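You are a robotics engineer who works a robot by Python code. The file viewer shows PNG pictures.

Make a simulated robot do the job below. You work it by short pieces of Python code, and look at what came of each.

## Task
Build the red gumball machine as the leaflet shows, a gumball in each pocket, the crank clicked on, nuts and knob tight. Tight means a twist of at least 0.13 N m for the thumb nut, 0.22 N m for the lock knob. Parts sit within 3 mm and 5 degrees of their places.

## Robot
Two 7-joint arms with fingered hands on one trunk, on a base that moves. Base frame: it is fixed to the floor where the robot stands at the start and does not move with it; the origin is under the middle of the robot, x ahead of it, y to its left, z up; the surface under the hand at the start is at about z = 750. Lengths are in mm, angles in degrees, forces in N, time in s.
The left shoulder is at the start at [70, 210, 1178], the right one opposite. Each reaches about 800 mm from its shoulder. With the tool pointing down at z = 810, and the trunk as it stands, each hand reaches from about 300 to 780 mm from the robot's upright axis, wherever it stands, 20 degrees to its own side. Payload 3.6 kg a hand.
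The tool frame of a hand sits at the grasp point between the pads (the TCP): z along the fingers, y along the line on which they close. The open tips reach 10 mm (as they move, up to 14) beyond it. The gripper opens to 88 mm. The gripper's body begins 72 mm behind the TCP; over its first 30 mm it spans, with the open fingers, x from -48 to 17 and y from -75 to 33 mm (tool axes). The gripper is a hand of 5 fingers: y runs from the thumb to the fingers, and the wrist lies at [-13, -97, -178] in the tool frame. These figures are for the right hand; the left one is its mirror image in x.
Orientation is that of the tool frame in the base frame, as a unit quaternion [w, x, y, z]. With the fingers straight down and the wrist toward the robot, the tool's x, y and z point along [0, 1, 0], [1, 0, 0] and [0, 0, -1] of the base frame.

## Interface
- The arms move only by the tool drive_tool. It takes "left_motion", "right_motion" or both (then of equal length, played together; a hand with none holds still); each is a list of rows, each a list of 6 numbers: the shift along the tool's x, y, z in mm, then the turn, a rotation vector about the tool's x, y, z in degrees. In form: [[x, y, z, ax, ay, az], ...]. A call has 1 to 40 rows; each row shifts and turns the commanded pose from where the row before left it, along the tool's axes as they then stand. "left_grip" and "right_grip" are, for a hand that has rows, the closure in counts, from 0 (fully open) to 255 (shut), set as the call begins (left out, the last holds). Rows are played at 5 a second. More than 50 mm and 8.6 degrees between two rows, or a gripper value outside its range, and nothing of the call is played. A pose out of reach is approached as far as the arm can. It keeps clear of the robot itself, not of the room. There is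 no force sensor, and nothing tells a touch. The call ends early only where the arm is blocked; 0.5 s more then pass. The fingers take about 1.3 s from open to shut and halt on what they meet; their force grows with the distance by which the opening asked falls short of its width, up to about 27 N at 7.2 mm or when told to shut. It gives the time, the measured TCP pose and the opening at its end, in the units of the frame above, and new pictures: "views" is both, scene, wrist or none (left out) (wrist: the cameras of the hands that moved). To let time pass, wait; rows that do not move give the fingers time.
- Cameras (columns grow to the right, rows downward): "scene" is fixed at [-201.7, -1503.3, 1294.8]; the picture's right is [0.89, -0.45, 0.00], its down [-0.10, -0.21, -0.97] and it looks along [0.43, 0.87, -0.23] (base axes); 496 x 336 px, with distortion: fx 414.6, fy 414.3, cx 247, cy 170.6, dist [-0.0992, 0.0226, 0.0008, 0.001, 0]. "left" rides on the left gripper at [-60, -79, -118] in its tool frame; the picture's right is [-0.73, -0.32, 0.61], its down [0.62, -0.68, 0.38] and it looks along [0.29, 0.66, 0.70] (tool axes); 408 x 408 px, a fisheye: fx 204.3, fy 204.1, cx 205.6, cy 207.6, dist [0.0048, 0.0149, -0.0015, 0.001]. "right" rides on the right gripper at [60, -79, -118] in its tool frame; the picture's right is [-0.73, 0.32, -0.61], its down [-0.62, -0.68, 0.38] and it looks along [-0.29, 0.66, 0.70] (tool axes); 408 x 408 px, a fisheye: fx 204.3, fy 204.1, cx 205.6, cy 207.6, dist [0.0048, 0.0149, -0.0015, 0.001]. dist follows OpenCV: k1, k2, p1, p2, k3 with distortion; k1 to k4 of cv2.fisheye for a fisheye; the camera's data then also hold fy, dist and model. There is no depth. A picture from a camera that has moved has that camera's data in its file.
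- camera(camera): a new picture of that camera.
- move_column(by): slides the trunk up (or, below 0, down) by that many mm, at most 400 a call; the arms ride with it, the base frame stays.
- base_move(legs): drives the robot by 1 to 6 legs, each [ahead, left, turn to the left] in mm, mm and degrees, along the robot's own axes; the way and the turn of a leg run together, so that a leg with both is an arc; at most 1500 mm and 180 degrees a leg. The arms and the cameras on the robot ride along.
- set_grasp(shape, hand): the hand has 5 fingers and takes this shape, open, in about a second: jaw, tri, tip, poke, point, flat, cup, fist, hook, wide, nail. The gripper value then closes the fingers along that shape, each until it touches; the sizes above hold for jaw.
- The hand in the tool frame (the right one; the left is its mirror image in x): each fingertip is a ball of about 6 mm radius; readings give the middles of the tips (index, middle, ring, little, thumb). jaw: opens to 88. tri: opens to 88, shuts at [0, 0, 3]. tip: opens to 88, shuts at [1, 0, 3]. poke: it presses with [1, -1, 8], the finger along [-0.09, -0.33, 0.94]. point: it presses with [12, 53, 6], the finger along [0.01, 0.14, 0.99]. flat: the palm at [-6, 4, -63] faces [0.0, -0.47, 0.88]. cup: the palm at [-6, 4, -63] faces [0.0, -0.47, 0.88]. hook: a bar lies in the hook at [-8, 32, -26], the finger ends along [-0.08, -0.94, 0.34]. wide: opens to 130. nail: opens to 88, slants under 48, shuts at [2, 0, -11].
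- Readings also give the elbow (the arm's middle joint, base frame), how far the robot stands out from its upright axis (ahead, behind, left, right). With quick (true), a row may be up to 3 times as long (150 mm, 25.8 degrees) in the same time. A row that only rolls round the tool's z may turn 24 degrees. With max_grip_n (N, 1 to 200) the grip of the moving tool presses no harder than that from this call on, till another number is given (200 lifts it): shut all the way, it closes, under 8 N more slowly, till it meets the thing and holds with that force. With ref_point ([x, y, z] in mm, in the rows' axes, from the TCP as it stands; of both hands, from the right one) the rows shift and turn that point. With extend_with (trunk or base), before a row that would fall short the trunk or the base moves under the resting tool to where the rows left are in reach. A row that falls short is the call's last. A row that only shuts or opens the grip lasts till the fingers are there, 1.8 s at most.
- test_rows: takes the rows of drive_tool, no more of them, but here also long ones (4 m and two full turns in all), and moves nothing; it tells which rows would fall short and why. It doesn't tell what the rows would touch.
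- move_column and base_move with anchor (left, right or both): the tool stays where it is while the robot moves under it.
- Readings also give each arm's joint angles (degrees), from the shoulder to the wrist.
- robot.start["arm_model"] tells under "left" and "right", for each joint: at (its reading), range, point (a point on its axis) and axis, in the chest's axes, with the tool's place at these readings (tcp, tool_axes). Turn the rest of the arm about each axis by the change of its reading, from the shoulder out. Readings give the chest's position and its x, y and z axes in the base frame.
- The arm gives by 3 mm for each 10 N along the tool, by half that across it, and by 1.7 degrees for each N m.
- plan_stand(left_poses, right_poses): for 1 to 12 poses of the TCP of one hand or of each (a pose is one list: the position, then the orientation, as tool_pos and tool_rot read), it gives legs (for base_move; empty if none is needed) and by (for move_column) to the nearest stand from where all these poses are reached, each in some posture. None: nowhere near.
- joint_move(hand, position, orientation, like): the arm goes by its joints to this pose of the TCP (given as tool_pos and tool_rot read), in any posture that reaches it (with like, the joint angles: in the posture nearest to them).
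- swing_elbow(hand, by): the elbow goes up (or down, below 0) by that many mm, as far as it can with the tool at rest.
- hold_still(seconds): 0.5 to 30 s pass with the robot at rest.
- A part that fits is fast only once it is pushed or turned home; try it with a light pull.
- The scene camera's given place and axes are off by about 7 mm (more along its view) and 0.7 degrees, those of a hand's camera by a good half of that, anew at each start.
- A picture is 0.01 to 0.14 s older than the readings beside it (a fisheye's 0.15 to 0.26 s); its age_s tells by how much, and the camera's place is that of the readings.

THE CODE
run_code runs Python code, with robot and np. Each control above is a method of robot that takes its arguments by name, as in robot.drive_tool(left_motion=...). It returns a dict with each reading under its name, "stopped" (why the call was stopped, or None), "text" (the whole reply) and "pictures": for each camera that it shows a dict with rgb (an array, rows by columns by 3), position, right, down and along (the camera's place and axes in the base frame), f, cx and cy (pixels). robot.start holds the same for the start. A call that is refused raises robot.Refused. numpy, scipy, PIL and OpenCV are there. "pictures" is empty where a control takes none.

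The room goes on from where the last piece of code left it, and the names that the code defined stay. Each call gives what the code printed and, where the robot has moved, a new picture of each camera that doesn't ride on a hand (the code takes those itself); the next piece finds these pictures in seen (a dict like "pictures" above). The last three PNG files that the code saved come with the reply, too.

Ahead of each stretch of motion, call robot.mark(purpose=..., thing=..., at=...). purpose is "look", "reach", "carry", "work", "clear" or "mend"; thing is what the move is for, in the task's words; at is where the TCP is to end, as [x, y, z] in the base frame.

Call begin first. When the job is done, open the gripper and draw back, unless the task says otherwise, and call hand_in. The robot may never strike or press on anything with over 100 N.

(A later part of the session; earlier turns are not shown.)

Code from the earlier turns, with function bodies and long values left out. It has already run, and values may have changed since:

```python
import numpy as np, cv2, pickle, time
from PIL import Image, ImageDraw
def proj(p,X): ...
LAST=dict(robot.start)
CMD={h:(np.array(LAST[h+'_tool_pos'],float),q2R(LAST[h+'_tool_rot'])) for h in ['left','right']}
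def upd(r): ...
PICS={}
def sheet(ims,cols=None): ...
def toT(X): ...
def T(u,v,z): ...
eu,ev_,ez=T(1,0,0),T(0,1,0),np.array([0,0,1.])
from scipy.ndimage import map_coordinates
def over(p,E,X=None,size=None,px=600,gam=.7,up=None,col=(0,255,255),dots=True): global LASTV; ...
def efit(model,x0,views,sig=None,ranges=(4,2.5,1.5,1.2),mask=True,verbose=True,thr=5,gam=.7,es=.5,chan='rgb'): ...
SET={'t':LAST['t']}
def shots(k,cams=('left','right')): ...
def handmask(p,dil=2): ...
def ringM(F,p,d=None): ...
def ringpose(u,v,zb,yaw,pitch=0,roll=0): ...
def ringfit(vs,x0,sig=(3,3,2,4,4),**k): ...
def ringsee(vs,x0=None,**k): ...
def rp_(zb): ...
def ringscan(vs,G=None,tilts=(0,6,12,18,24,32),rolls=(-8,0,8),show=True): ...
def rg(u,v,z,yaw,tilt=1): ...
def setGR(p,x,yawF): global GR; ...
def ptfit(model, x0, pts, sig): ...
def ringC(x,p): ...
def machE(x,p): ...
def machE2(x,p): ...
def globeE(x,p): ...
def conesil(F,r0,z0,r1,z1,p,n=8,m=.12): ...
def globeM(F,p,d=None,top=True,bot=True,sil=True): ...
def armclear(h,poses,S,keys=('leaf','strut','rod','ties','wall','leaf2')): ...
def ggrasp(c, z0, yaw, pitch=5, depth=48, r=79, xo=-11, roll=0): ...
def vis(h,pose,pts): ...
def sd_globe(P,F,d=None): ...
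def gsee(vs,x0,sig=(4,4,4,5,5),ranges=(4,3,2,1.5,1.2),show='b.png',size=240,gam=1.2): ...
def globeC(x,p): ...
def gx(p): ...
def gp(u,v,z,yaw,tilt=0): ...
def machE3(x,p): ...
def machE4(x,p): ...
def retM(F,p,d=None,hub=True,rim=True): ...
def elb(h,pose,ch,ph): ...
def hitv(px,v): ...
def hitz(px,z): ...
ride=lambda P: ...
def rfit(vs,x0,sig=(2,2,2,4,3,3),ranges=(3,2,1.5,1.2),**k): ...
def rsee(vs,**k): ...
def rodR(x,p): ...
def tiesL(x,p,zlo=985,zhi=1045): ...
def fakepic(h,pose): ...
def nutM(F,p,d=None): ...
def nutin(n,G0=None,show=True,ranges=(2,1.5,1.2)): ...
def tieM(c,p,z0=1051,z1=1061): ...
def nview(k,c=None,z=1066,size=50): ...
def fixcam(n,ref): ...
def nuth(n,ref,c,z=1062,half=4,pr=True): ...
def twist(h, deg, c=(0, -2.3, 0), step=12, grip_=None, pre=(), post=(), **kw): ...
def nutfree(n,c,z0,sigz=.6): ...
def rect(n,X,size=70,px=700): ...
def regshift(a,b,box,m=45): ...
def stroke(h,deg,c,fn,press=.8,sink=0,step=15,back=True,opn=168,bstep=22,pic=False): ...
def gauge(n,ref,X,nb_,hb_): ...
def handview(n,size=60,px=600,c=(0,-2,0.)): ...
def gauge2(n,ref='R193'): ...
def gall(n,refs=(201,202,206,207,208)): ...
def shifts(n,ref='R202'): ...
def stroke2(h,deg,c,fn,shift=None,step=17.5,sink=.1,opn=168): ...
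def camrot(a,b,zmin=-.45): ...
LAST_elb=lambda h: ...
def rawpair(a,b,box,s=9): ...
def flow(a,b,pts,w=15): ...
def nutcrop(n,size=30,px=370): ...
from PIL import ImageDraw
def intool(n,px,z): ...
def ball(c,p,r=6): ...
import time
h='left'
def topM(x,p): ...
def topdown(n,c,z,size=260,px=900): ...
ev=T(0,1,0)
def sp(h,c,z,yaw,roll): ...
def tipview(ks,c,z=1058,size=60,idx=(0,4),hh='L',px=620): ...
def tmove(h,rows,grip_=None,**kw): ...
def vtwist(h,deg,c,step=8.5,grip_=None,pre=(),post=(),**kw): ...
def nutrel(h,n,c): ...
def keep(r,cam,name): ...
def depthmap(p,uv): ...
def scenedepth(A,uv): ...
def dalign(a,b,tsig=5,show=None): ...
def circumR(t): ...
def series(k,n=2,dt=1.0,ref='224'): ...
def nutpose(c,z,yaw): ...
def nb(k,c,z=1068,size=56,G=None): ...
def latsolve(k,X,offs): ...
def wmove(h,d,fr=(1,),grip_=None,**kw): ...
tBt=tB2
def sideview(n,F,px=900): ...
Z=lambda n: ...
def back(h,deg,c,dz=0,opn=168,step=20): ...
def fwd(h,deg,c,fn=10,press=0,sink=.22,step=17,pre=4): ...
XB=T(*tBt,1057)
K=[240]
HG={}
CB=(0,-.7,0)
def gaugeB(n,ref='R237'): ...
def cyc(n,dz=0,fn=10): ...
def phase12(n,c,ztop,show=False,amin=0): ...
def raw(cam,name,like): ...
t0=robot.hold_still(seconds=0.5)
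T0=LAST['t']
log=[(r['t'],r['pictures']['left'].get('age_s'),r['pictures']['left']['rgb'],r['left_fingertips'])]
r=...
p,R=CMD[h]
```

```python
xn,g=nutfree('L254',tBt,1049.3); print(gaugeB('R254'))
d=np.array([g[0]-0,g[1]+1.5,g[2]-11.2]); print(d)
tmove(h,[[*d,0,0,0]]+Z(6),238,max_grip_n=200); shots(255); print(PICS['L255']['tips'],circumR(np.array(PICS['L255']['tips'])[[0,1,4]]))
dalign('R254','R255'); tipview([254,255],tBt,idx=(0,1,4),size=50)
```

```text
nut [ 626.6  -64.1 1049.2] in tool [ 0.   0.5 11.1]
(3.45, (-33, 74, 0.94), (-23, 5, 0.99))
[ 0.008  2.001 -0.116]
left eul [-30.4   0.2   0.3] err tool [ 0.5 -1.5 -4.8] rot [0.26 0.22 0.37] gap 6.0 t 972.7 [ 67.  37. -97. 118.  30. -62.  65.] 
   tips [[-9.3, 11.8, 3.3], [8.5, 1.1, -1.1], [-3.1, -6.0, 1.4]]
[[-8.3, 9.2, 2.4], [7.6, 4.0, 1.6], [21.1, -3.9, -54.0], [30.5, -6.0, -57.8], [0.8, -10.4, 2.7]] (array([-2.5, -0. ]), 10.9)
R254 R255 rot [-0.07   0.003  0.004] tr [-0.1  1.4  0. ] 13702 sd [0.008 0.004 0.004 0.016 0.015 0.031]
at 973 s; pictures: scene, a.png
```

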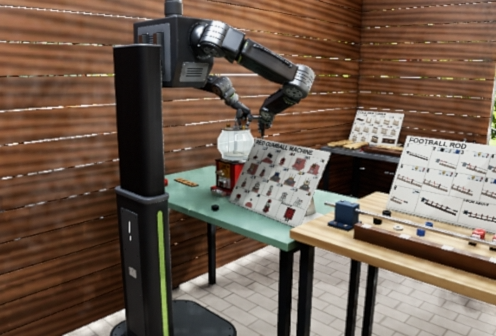

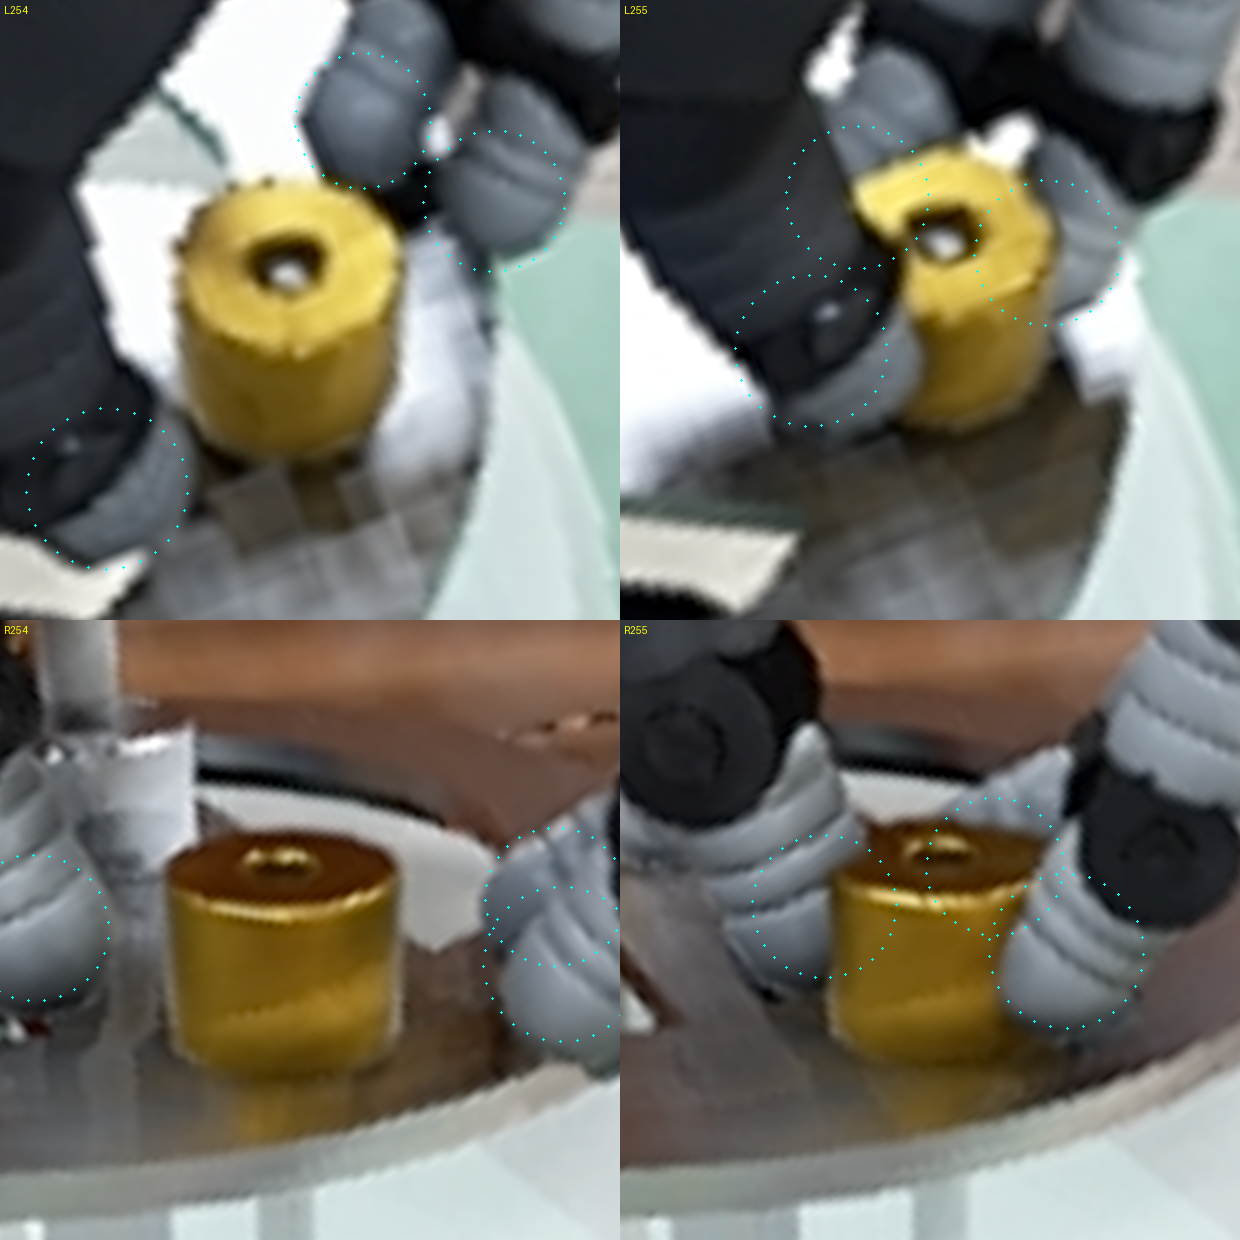

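```python
log=[]
for i in range(24):
    c=robot.camera(camera='left'); log.append((c.get('t'),c.get('left_fingertips'),c['pictures']['left']['rgb'])); time.sleep(.05)
print(c.keys()); 
for t,tp,im in log: print(t,None if tp is None else np.array(tp)[[0,1,4]].tolist())
sheet([Image.fromarray(im).crop((165,195,255,285)).resize((310,310),Image.BICUBIC) for t,tp,im in log],6).save('a.png')
```

```text
dict_keys(['stopped', 'text', 'taken', 'pictures'])
None None
None None
None None
None None
None None
None None
None None
None None
None None
None None
None None
None None
None None
None None
None None
None None
None None
None None
None None
None None
None None
None None
None None
None None
at 973 s; pictures: a.png
```

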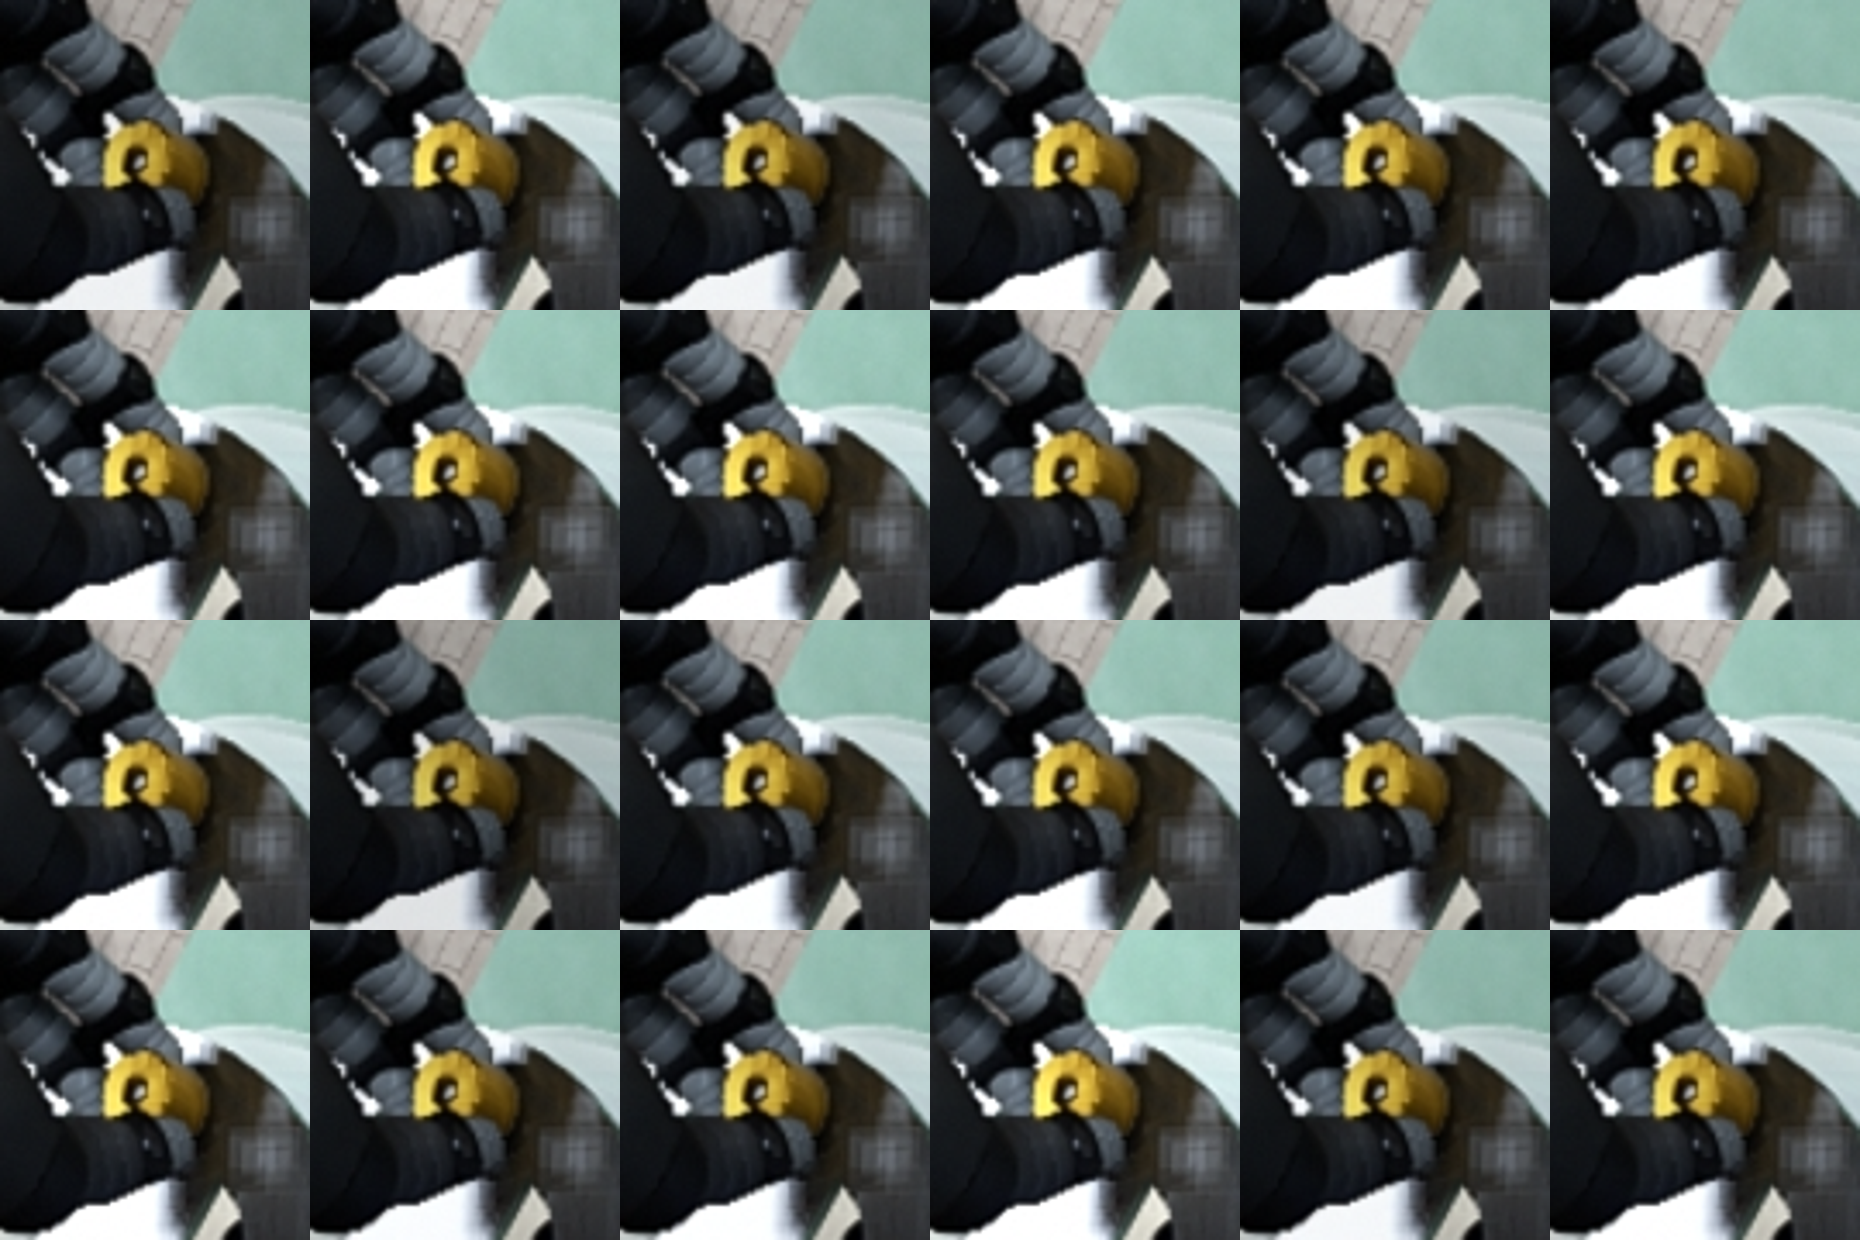

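```python
log=[]
for i in range(4):
    r=robot.hold_still(seconds=.5); c=robot.camera(camera='left'); log.append((r['t'],r['left_fingertips'],c['pictures']['left']['rgb'],r['left_tool_pos'],r['left_finger_gap']))
upd(r); SET['t']=LAST['t']
for t,tp,im,pp,gp in log: print(t,np.array(tp)[[0,1,4]].tolist(),toT(np.array(pp)).round(1),gp,circumR(np.array(tp)[[0,1,4]]))
sheet([Image.fromarray(im).crop((165,195,255,285)).resize((460,460),Image.BICUBIC) for t,tp,im,_,_ in log],4).save('a.png')
```

```text
973.8 [[-8.2, 9.9, 3.8], [6.9, 8.1, 2.6], [0.8, -10.9, 2.8]] [ 628.4  -63.9 1060.2] 5.3 (array([-1.7,  0.4]), 11.5)
974.3 [[-8.2, 9.9, 3.8], [6.9, 8.5, 4.5], [0.8, -10.9, 2.8]] [ 628.2  -64.  1060.3] 3.8 (array([-1.5,  0.5]), 11.6)
974.8 [[-8.2, 9.9, 3.8], [6.9, 8.5, 4.5], [1.8, -11.2, 2.6]] [ 628.1  -64.  1060.2] 3.9 (array([-1.5,  0.2]), 11.8)
975.4 [[-8.2, 9.9, 3.8], [6.9, 8.5, 4.5], [1.8, -11.2, 2.6]] [ 628.   -64.1 1060.1] 4.8 (array([-1.5,  0.2]), 11.8)
at 975 s; pictures: scene, a.png
```

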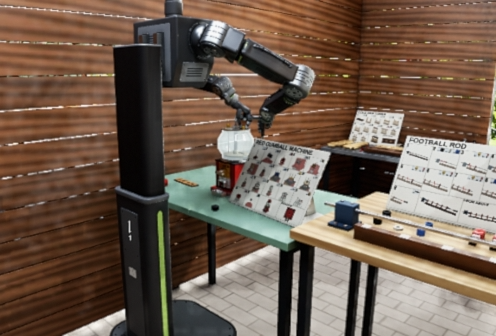

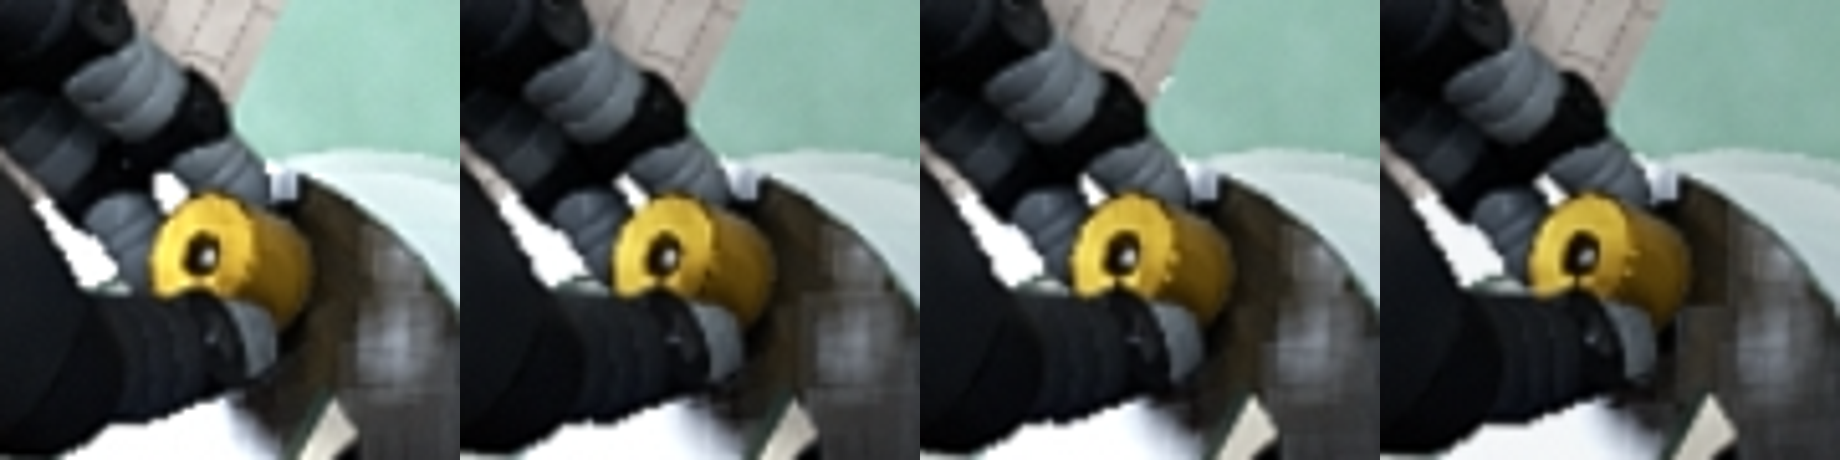

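```python
shots(256)
tmove(h,[[0,0,0,0,0,25/3]]*3+Z(2),ref_point=[-.5,0,0]); shots(257); print(PICS['L257']['tips'],circumR(np.array(PICS['L257']['tips'])[[0,1,4]]))
dalign('R254','R256'); dalign('R254','R257'); tipview([256,257],tBt,idx=(0,1,4),size=50)
```

```text
left eul [-55.1  -0.2   0.2] err tool [ 0.4  3.  -6.3] rot [ 0.21 -0.15  0.14] gap 6.0 t 976.9 [  76.   39. -105.  113.   49.  -41.   36.] 
   tips [[-7.3, 9.5, 3.8], [6.9, 8.5, 4.5], [1.6, -12.3, 2.9]]
[[-7.8, 9.5, 4.4], [6.8, 8.3, 2.9], [20.3, -4.9, -47.5], [29.4, -6.6, -52.9], [0.2, -11.4, 2.8]] (array([-1.2,  0. ]), 11.5)
R254 R256 rot [-0.034  0.005  0.005] tr [0.1 0.8 0. ] 13702 sd [0.008 0.003 0.004 0.014 0.015 0.03 ]
R254 R257 rot [-0.024  0.003  0.004] tr [-0.   0.4  0. ] 13702 sd [0.008 0.003 0.004 0.015 0.014 0.031]
at 977 s; pictures: scene, a.png
```

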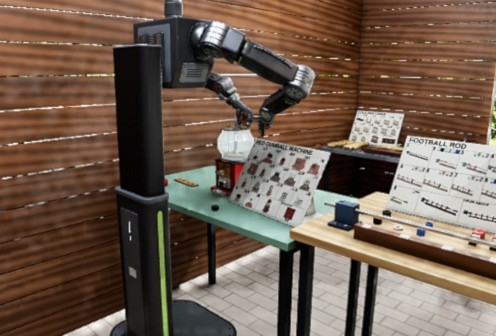

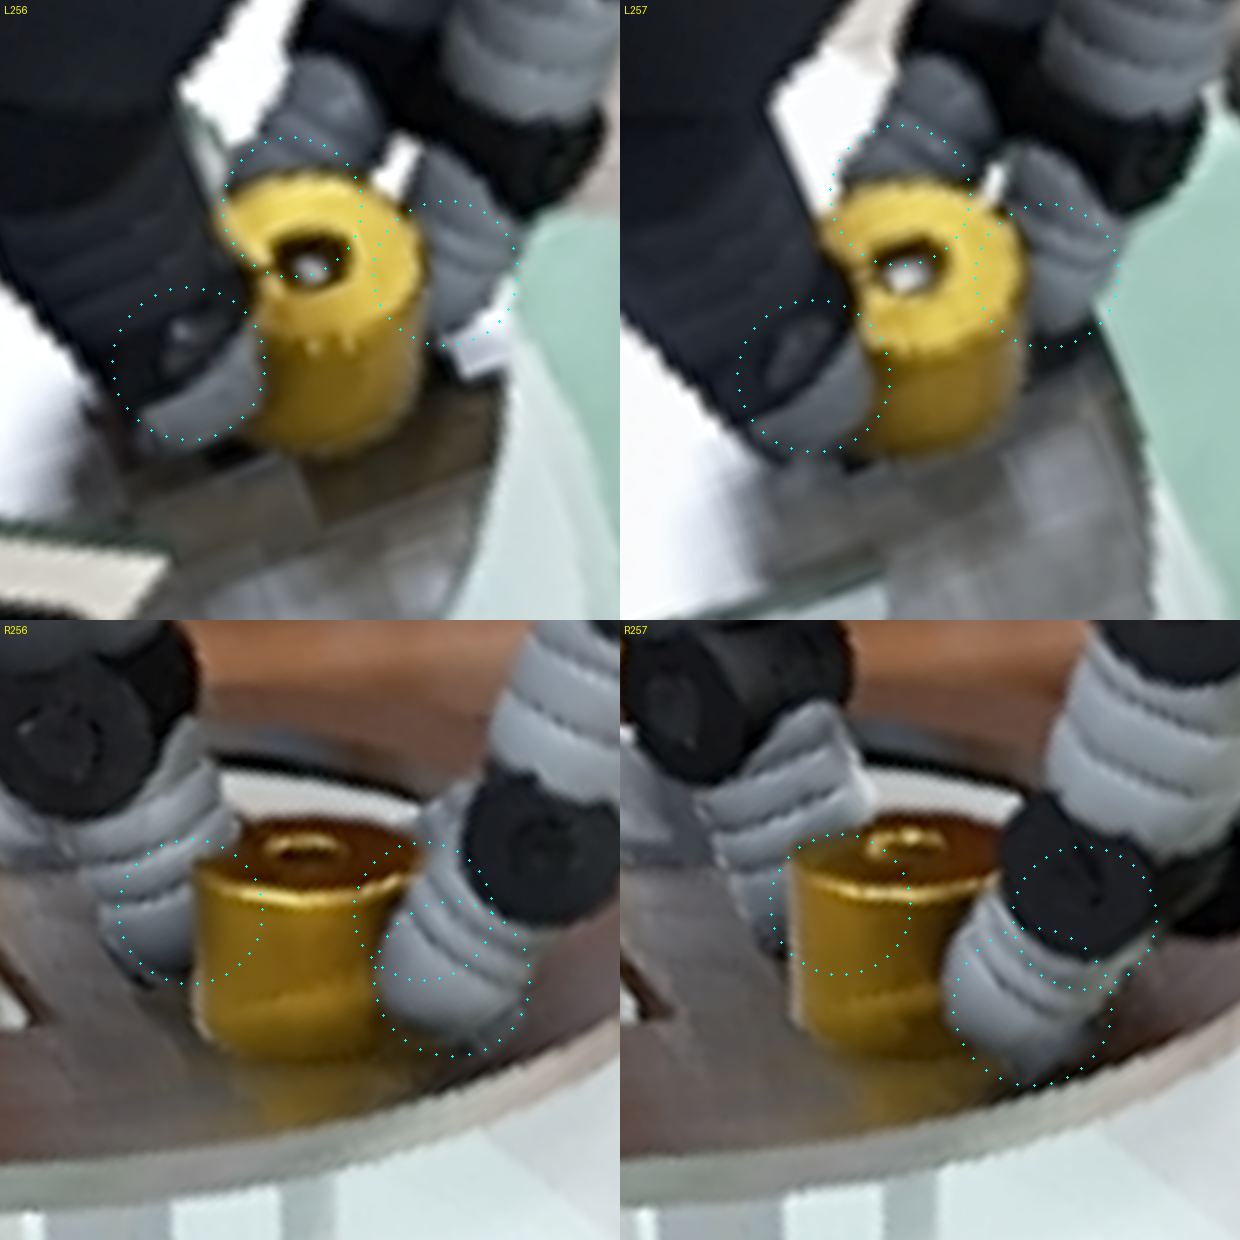

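```python
def rollinfo(t):
    t=np.array(t)[[0,1,4]]; o,R_=circumR(t); a=np.degrees(np.arctan2(t[:,0]-o[0],t[:,1]-o[1])); a[2]=(a[2]%360)-180
    return 'nut %s R %.1f V %.0f thumb %.0f'%(o,R_,a[:2].mean(),a[2]),a[:2].mean(),a[2]
print(rollinfo(PICS['L256']['tips'])[0],rollinfo(PICS['L257']['tips'])[0])
K=[258]
for i in range(3):
    tmove(h,[[0,0,0,0,0,12.5]]*2,ref_point=[-.5,0,0]); shots(K[0]); s,v,t=rollinfo(PICS['L%d'%K[0]]['tips']); print(K[0],s); K[0]+=1
    if v+t>12: break
tipview(list(range(258,K[0])) if K[0]>259 else [257,258],tBt,idx=(0,1,4),size=50)
```

```text
nut [-1.5  0.2] R 11.8 V 5 thumb -16 nut [-1.2  0. ] R 11.5 V 5 thumb -7
left eul [-80.2  -0.2   0.1] err tool [ 2.3  0.6 -5.8] rot [ 0.06 -0.22  0.18] gap 4.3 t 978.5 [  86.   36. -114.  105.   89.  -29.  -15.] 
   tips [[-7.6, 10.7, 4.0], [8.3, 7.7, 2.6], [1.2, -10.1, 3.3]]
258 nut [-0.9  0.8] R 11.5 V 10 thumb -8
left eul [-105.3   -0.6   -0.1] err tool [ 2.3  0.9 -6.3] rot [-0.09 -0.58  0.26] gap 6.4 t 980.1 [  79.   33. -104.   94.  112.  -46.  -59.] 
   tips [[-7.5, 9.6, 2.7], [6.5, 8.6, 3.1], [0.7, -9.7, 1.5]]
259 nut [-1.5  2. ] R 10.1 V 12 thumb -15
left eul [-130.2   -0.5    0. ] err tool [ 2.   2.3 -5.7] rot [ 0.03 -0.47  0.23] gap 4.1 t 981.8 [  77.   26. -101.   82.  120.  -65.  -85.] 
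   tips [[-8.3, 9.5, 3.5], [8.5, 5.7, 3.1], [0.1, -8.6, 2.2]]
260 nut [-2.3  1.1] R 11.5 V 14 thumb -18
at 982 s; pictures: scene, a.png
```

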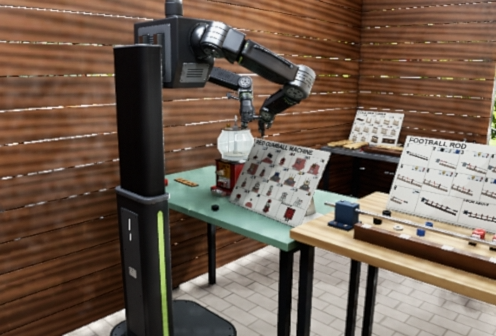

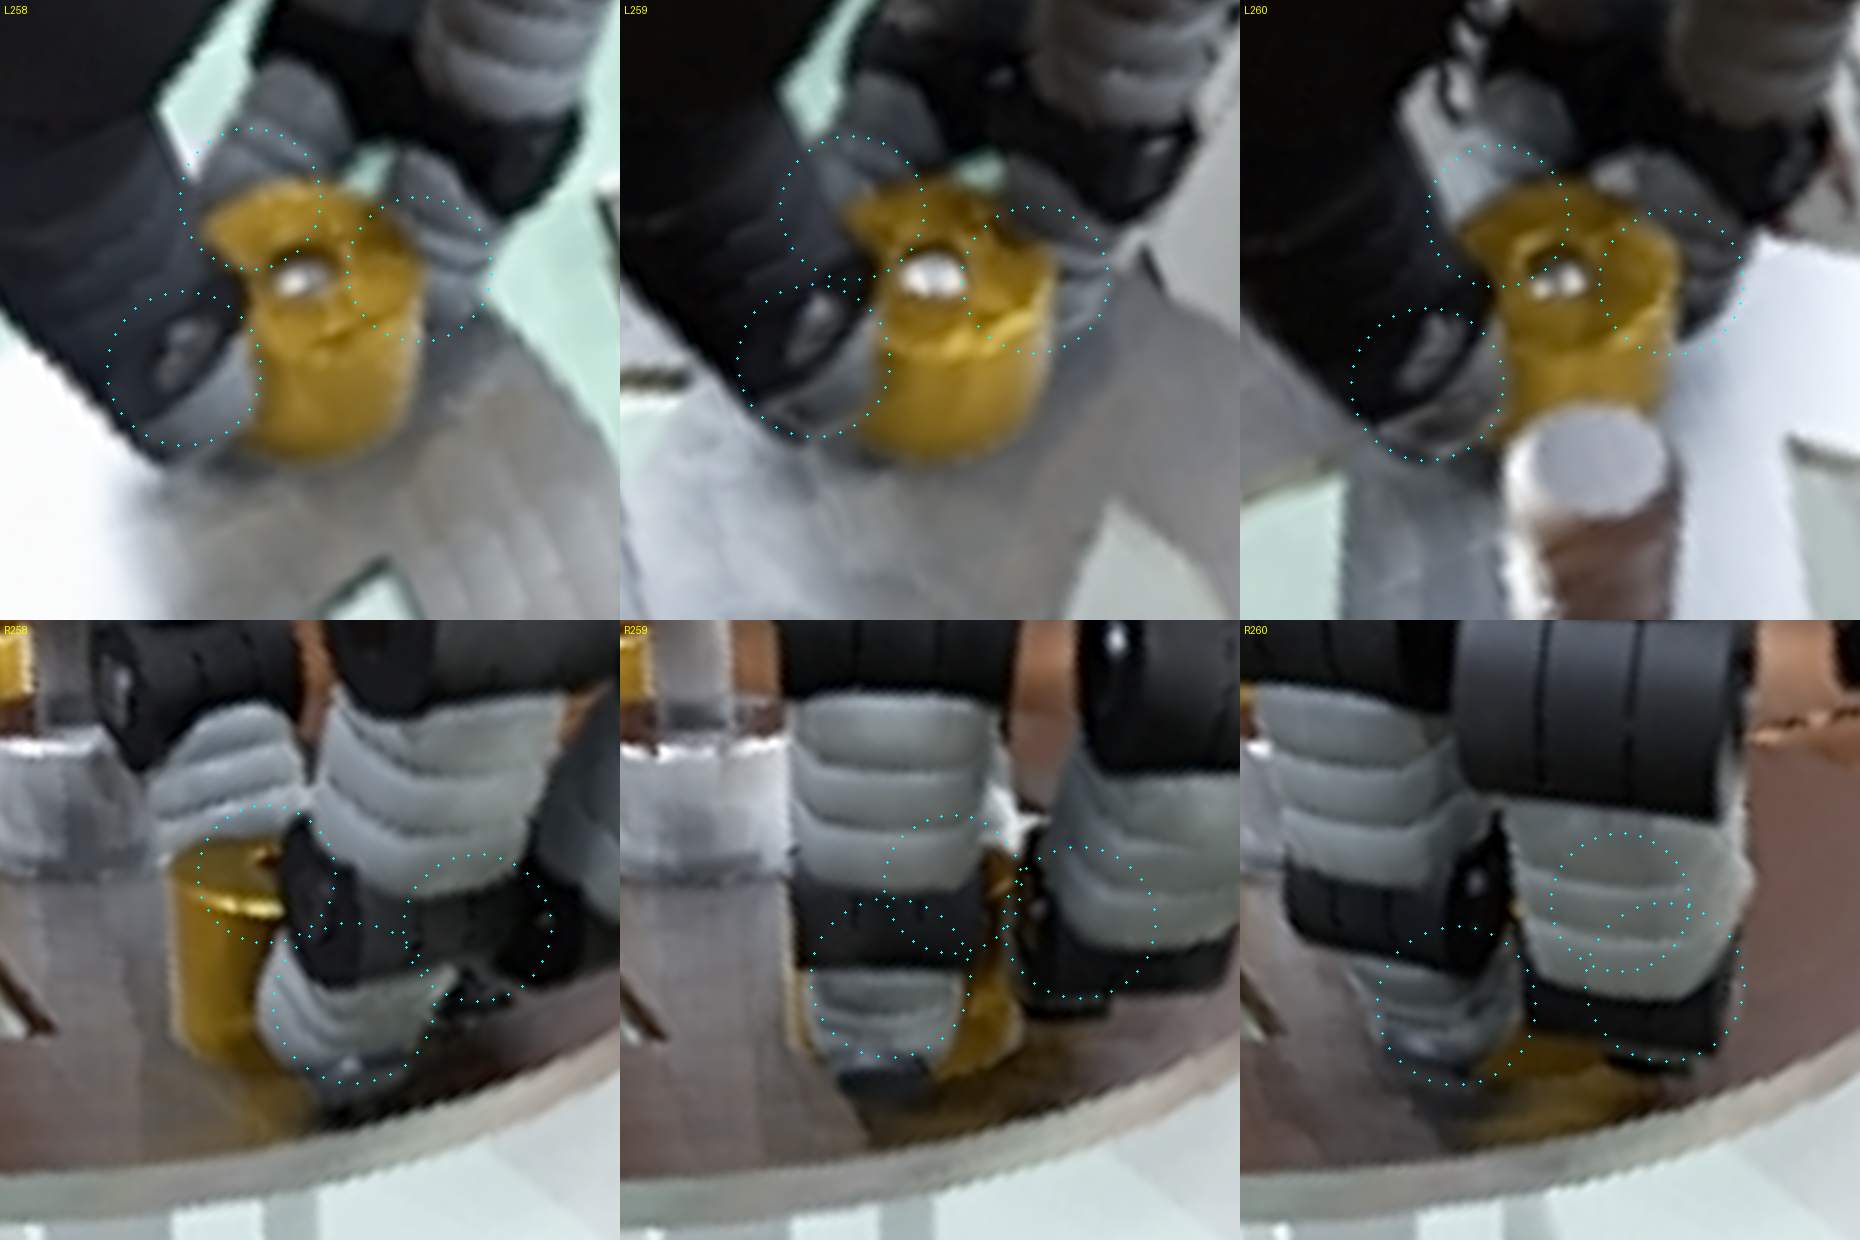

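```python
tmove(h,Z(1),168); shots(261); dalign('L261','L260'); dalign('R261','R260')
tmove(h,[[0,0,-.2,0,0,-20]]*5,ref_point=[-.5,0,0]); shots(262); print(gaugeB('R262')); nutfree('L262',tBt,1049.2)
for n,z in (('L251',1062.6),('L252',1062.5),('L254',1062.5),('L262',1062.4)): print(n,phase12(n,(625.8,-64.6),z))
print(phase12('L261',(626,-64.6),1062.4),phase12('L261',(629,33),1062.7))
sheet([over(n,[],X=XB,px=620,size=40,gam=.8,up=ez) for n in ('R251','R254','R262','L251','L254','L262')],3).save('a.png')
```

```text
left eul [-130.2   -0.5    0.1] err tool [ 1.9 -0.1 -6.1] rot [ 0.14 -0.49  0.23] gap 28.4 t 983.7 [  77.   26. -101.   83.  119.  -65.  -85.] 
   tips [[-6.6, 21.0, 2.9], [8.7, 21.0, 3.1], [-0.5, -22.9, 3.2]]
L261 L260 rot [-0.094  0.101 -0.034] tr [ 0.4 -0.2  0.2] 27409 sd [0.008 0.007 0.005 0.292 0.198 0.374]
R261 R260 rot [ 0.021 -0.003 -0.003] tr [ 0.  -0.3 -0.1] 12068 sd [0.009 0.003 0.004 0.014 0.015 0.029]
left eul [-30.1  -0.1   0.2] err tool [ 0.8  2.9 -6. ] rot [ 0.23 -0.1   0.05] gap 28.3 t 985.9 [  70.   36. -100.  118.   31.  -61.   68.] 
   tips [[-7.0, 20.6, 3.7], [8.7, 21.0, 3.1], [-0.5, -22.9, 3.2]]
(3.05, (-18, 77, 0.92), (-17, 16, 0.99))
nut [ 626.7  -64.3 1048.9] in tool [-0.1 -1.3 11.9]
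L251 (3.5, 0.135, 0.294, array([626.2, -65. ]))
L252 (14.9, 0.065, 0.223, array([625. , -63.9]))
L254 (23.2, 0.167, 0.19, array([627.1, -64.2]))
L262 (27.1, 0.123, 0.231, array([627.4, -64.6]))
(3.1, 0.022, 0.166, array([625.7, -66.7])) (8.5, 0.102, 0.062, array([629.4,  32.5]))
at 986 s; pictures: scene, a.png
```

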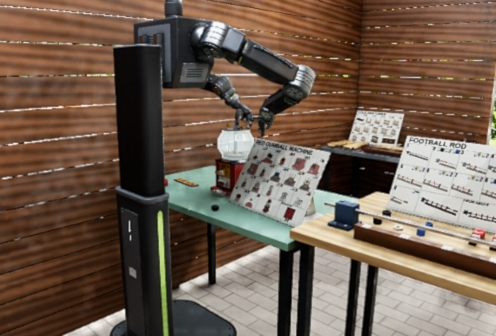

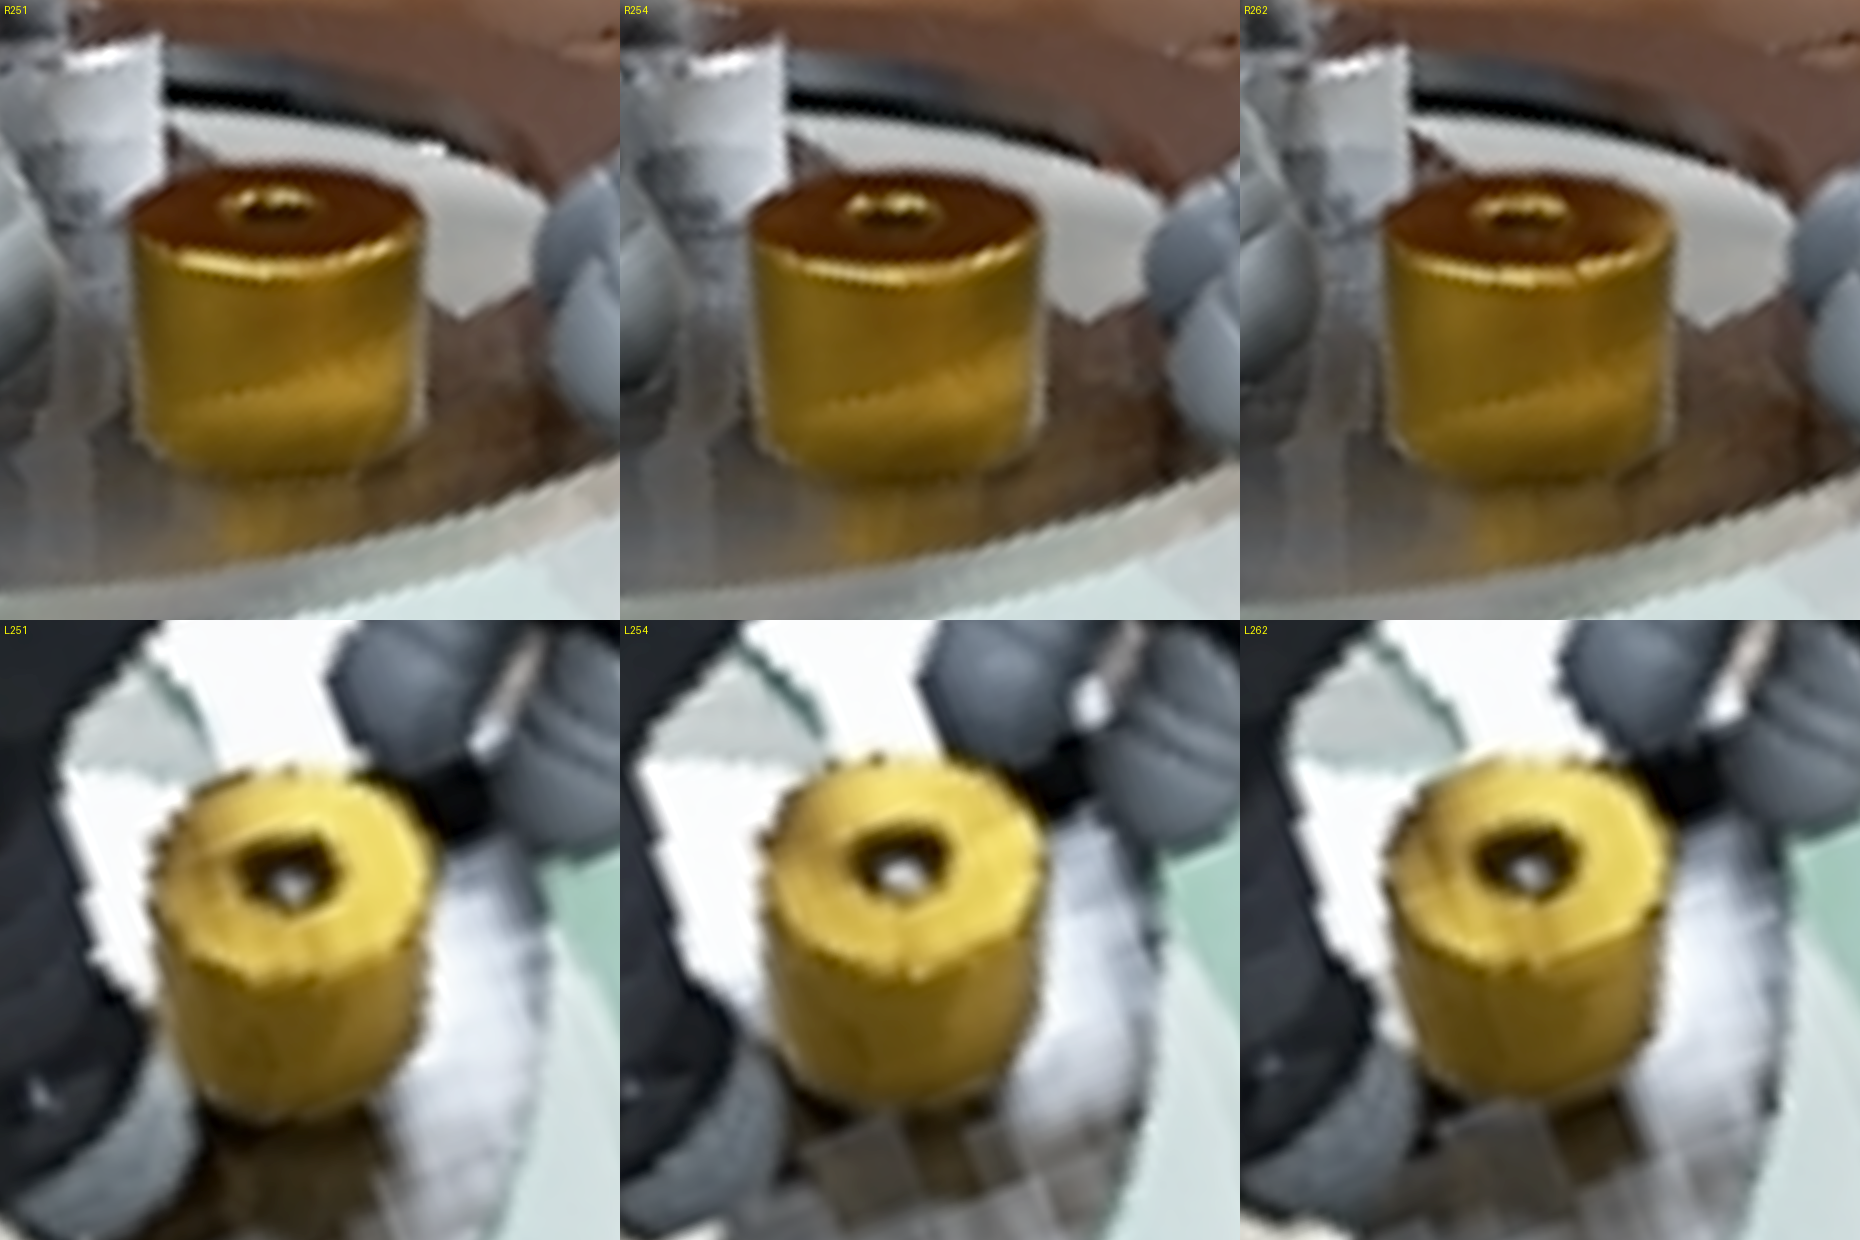

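```python
for n in ('L250c','L251c','L252c','L259','L260','L261'):
    PICS[n]['mask']=handmask(PICS[n])
    x1=efit(topM,[626.5,-16,1046.,-1.5],[n],sig=(3,3,.3,3),ranges=(4,2.5,1.5,1.2),verbose=False); print(n,x1.round(1),phase12(n,(629,32.5),1062.7))
sheet([over(n,[],X=T(629,32.5,1062),size=30,px=460,gam=1.,up=eu) for n in ('L236','L250c','L251c','L252c','L259','L260','L261','L245c')],4).save('a.png')
```

```text
L250c [ 626.6  -16.3 1045.3   -2.2] (29.9, 0.108, 0.069, array([628.9,  33.1]))
L251c [ 627.1  -16.8 1045.8   -1.7] (28.9, 0.104, 0.081, array([629.4,  32.5]))
L252c [ 626.1  -16.7 1046.2   -2.1] (0.6, 0.121, 0.06, array([628.1,  32.7]))
L259 [ 627.2  -17.1 1045.8   -1.2] (9.2, 0.097, 0.066, array([629.6,  32.7]))
L260 [ 626.7  -17.4 1045.4   -2.4] (9.6, 0.087, 0.062, array([628.9,  32.3]))
L261 [ 627.   -17.2 1045.9   -2.3] (8.5, 0.102, 0.062, array([629.4,  32.5]))
at 986 s; pictures: a.png
```

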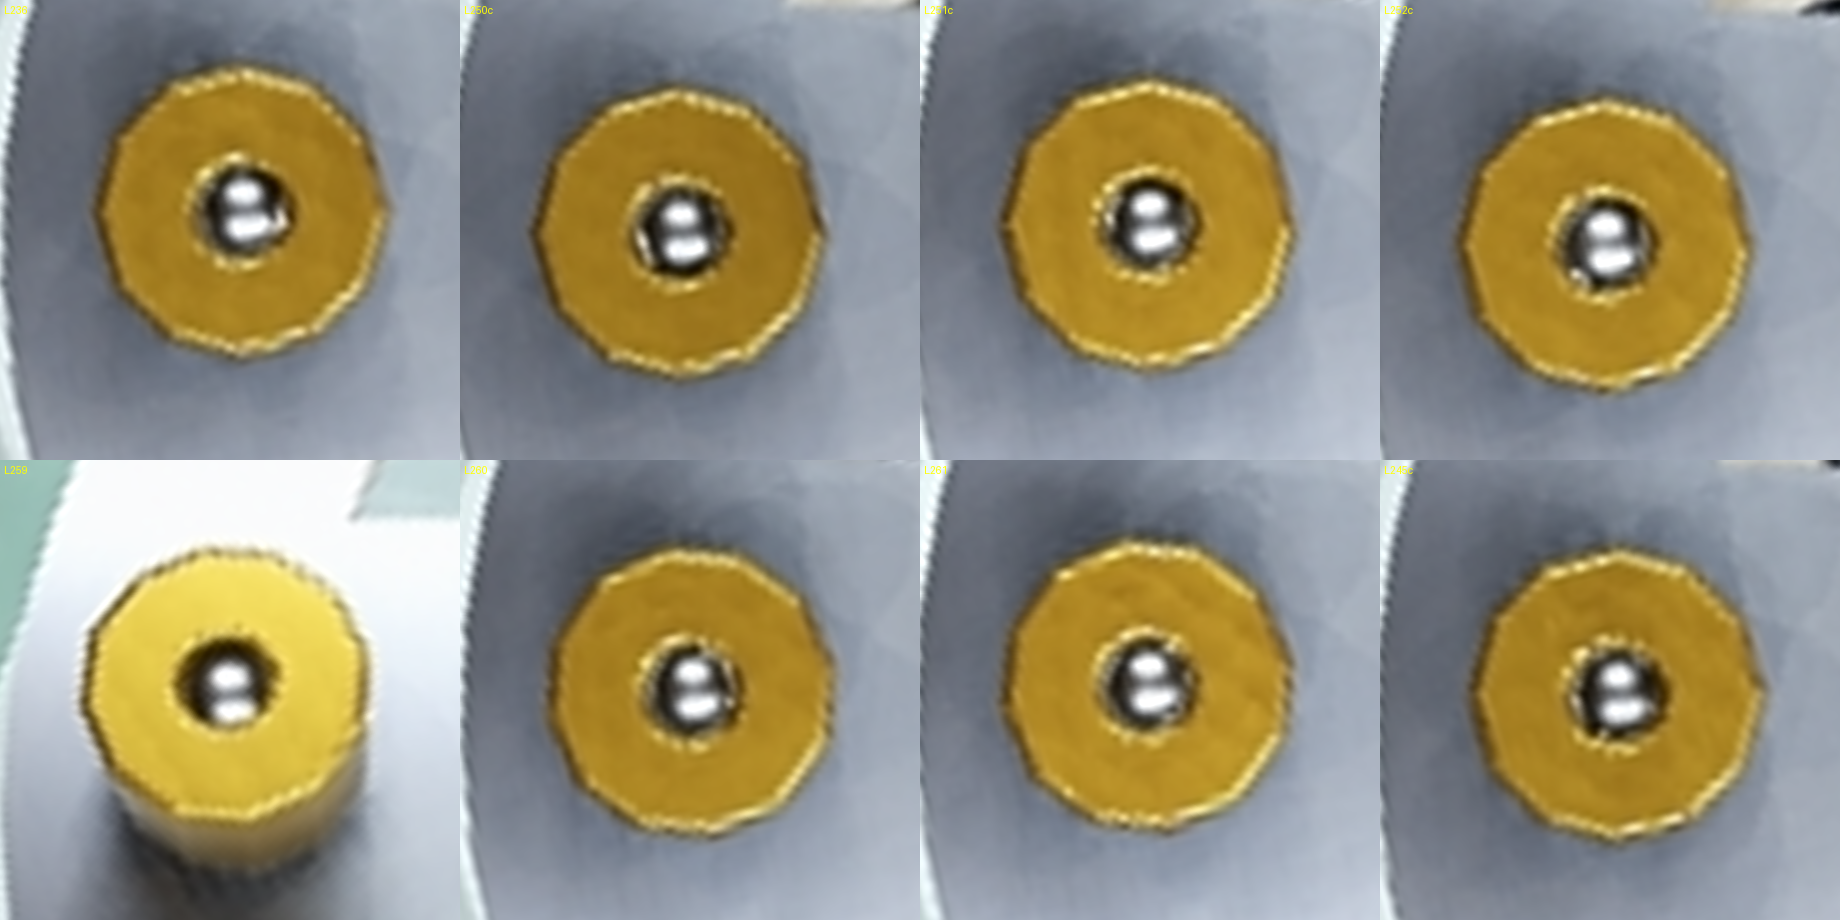

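```python
ims=[Image.fromarray(np.array(rect(n,T(627,-14,1080),80,1200))).resize((620,620)) for n in ('R200','R214','R231','R245','R254','R262')]
for im in ims:
    d=ImageDraw.Draw(im)
    for y in range(0,620,31): d.line([(0,y),(8,y)],fill=(0,255,255))
sheet(ims,3).save('a.png')
```

```text
at 986 s; pictures: a.png
```

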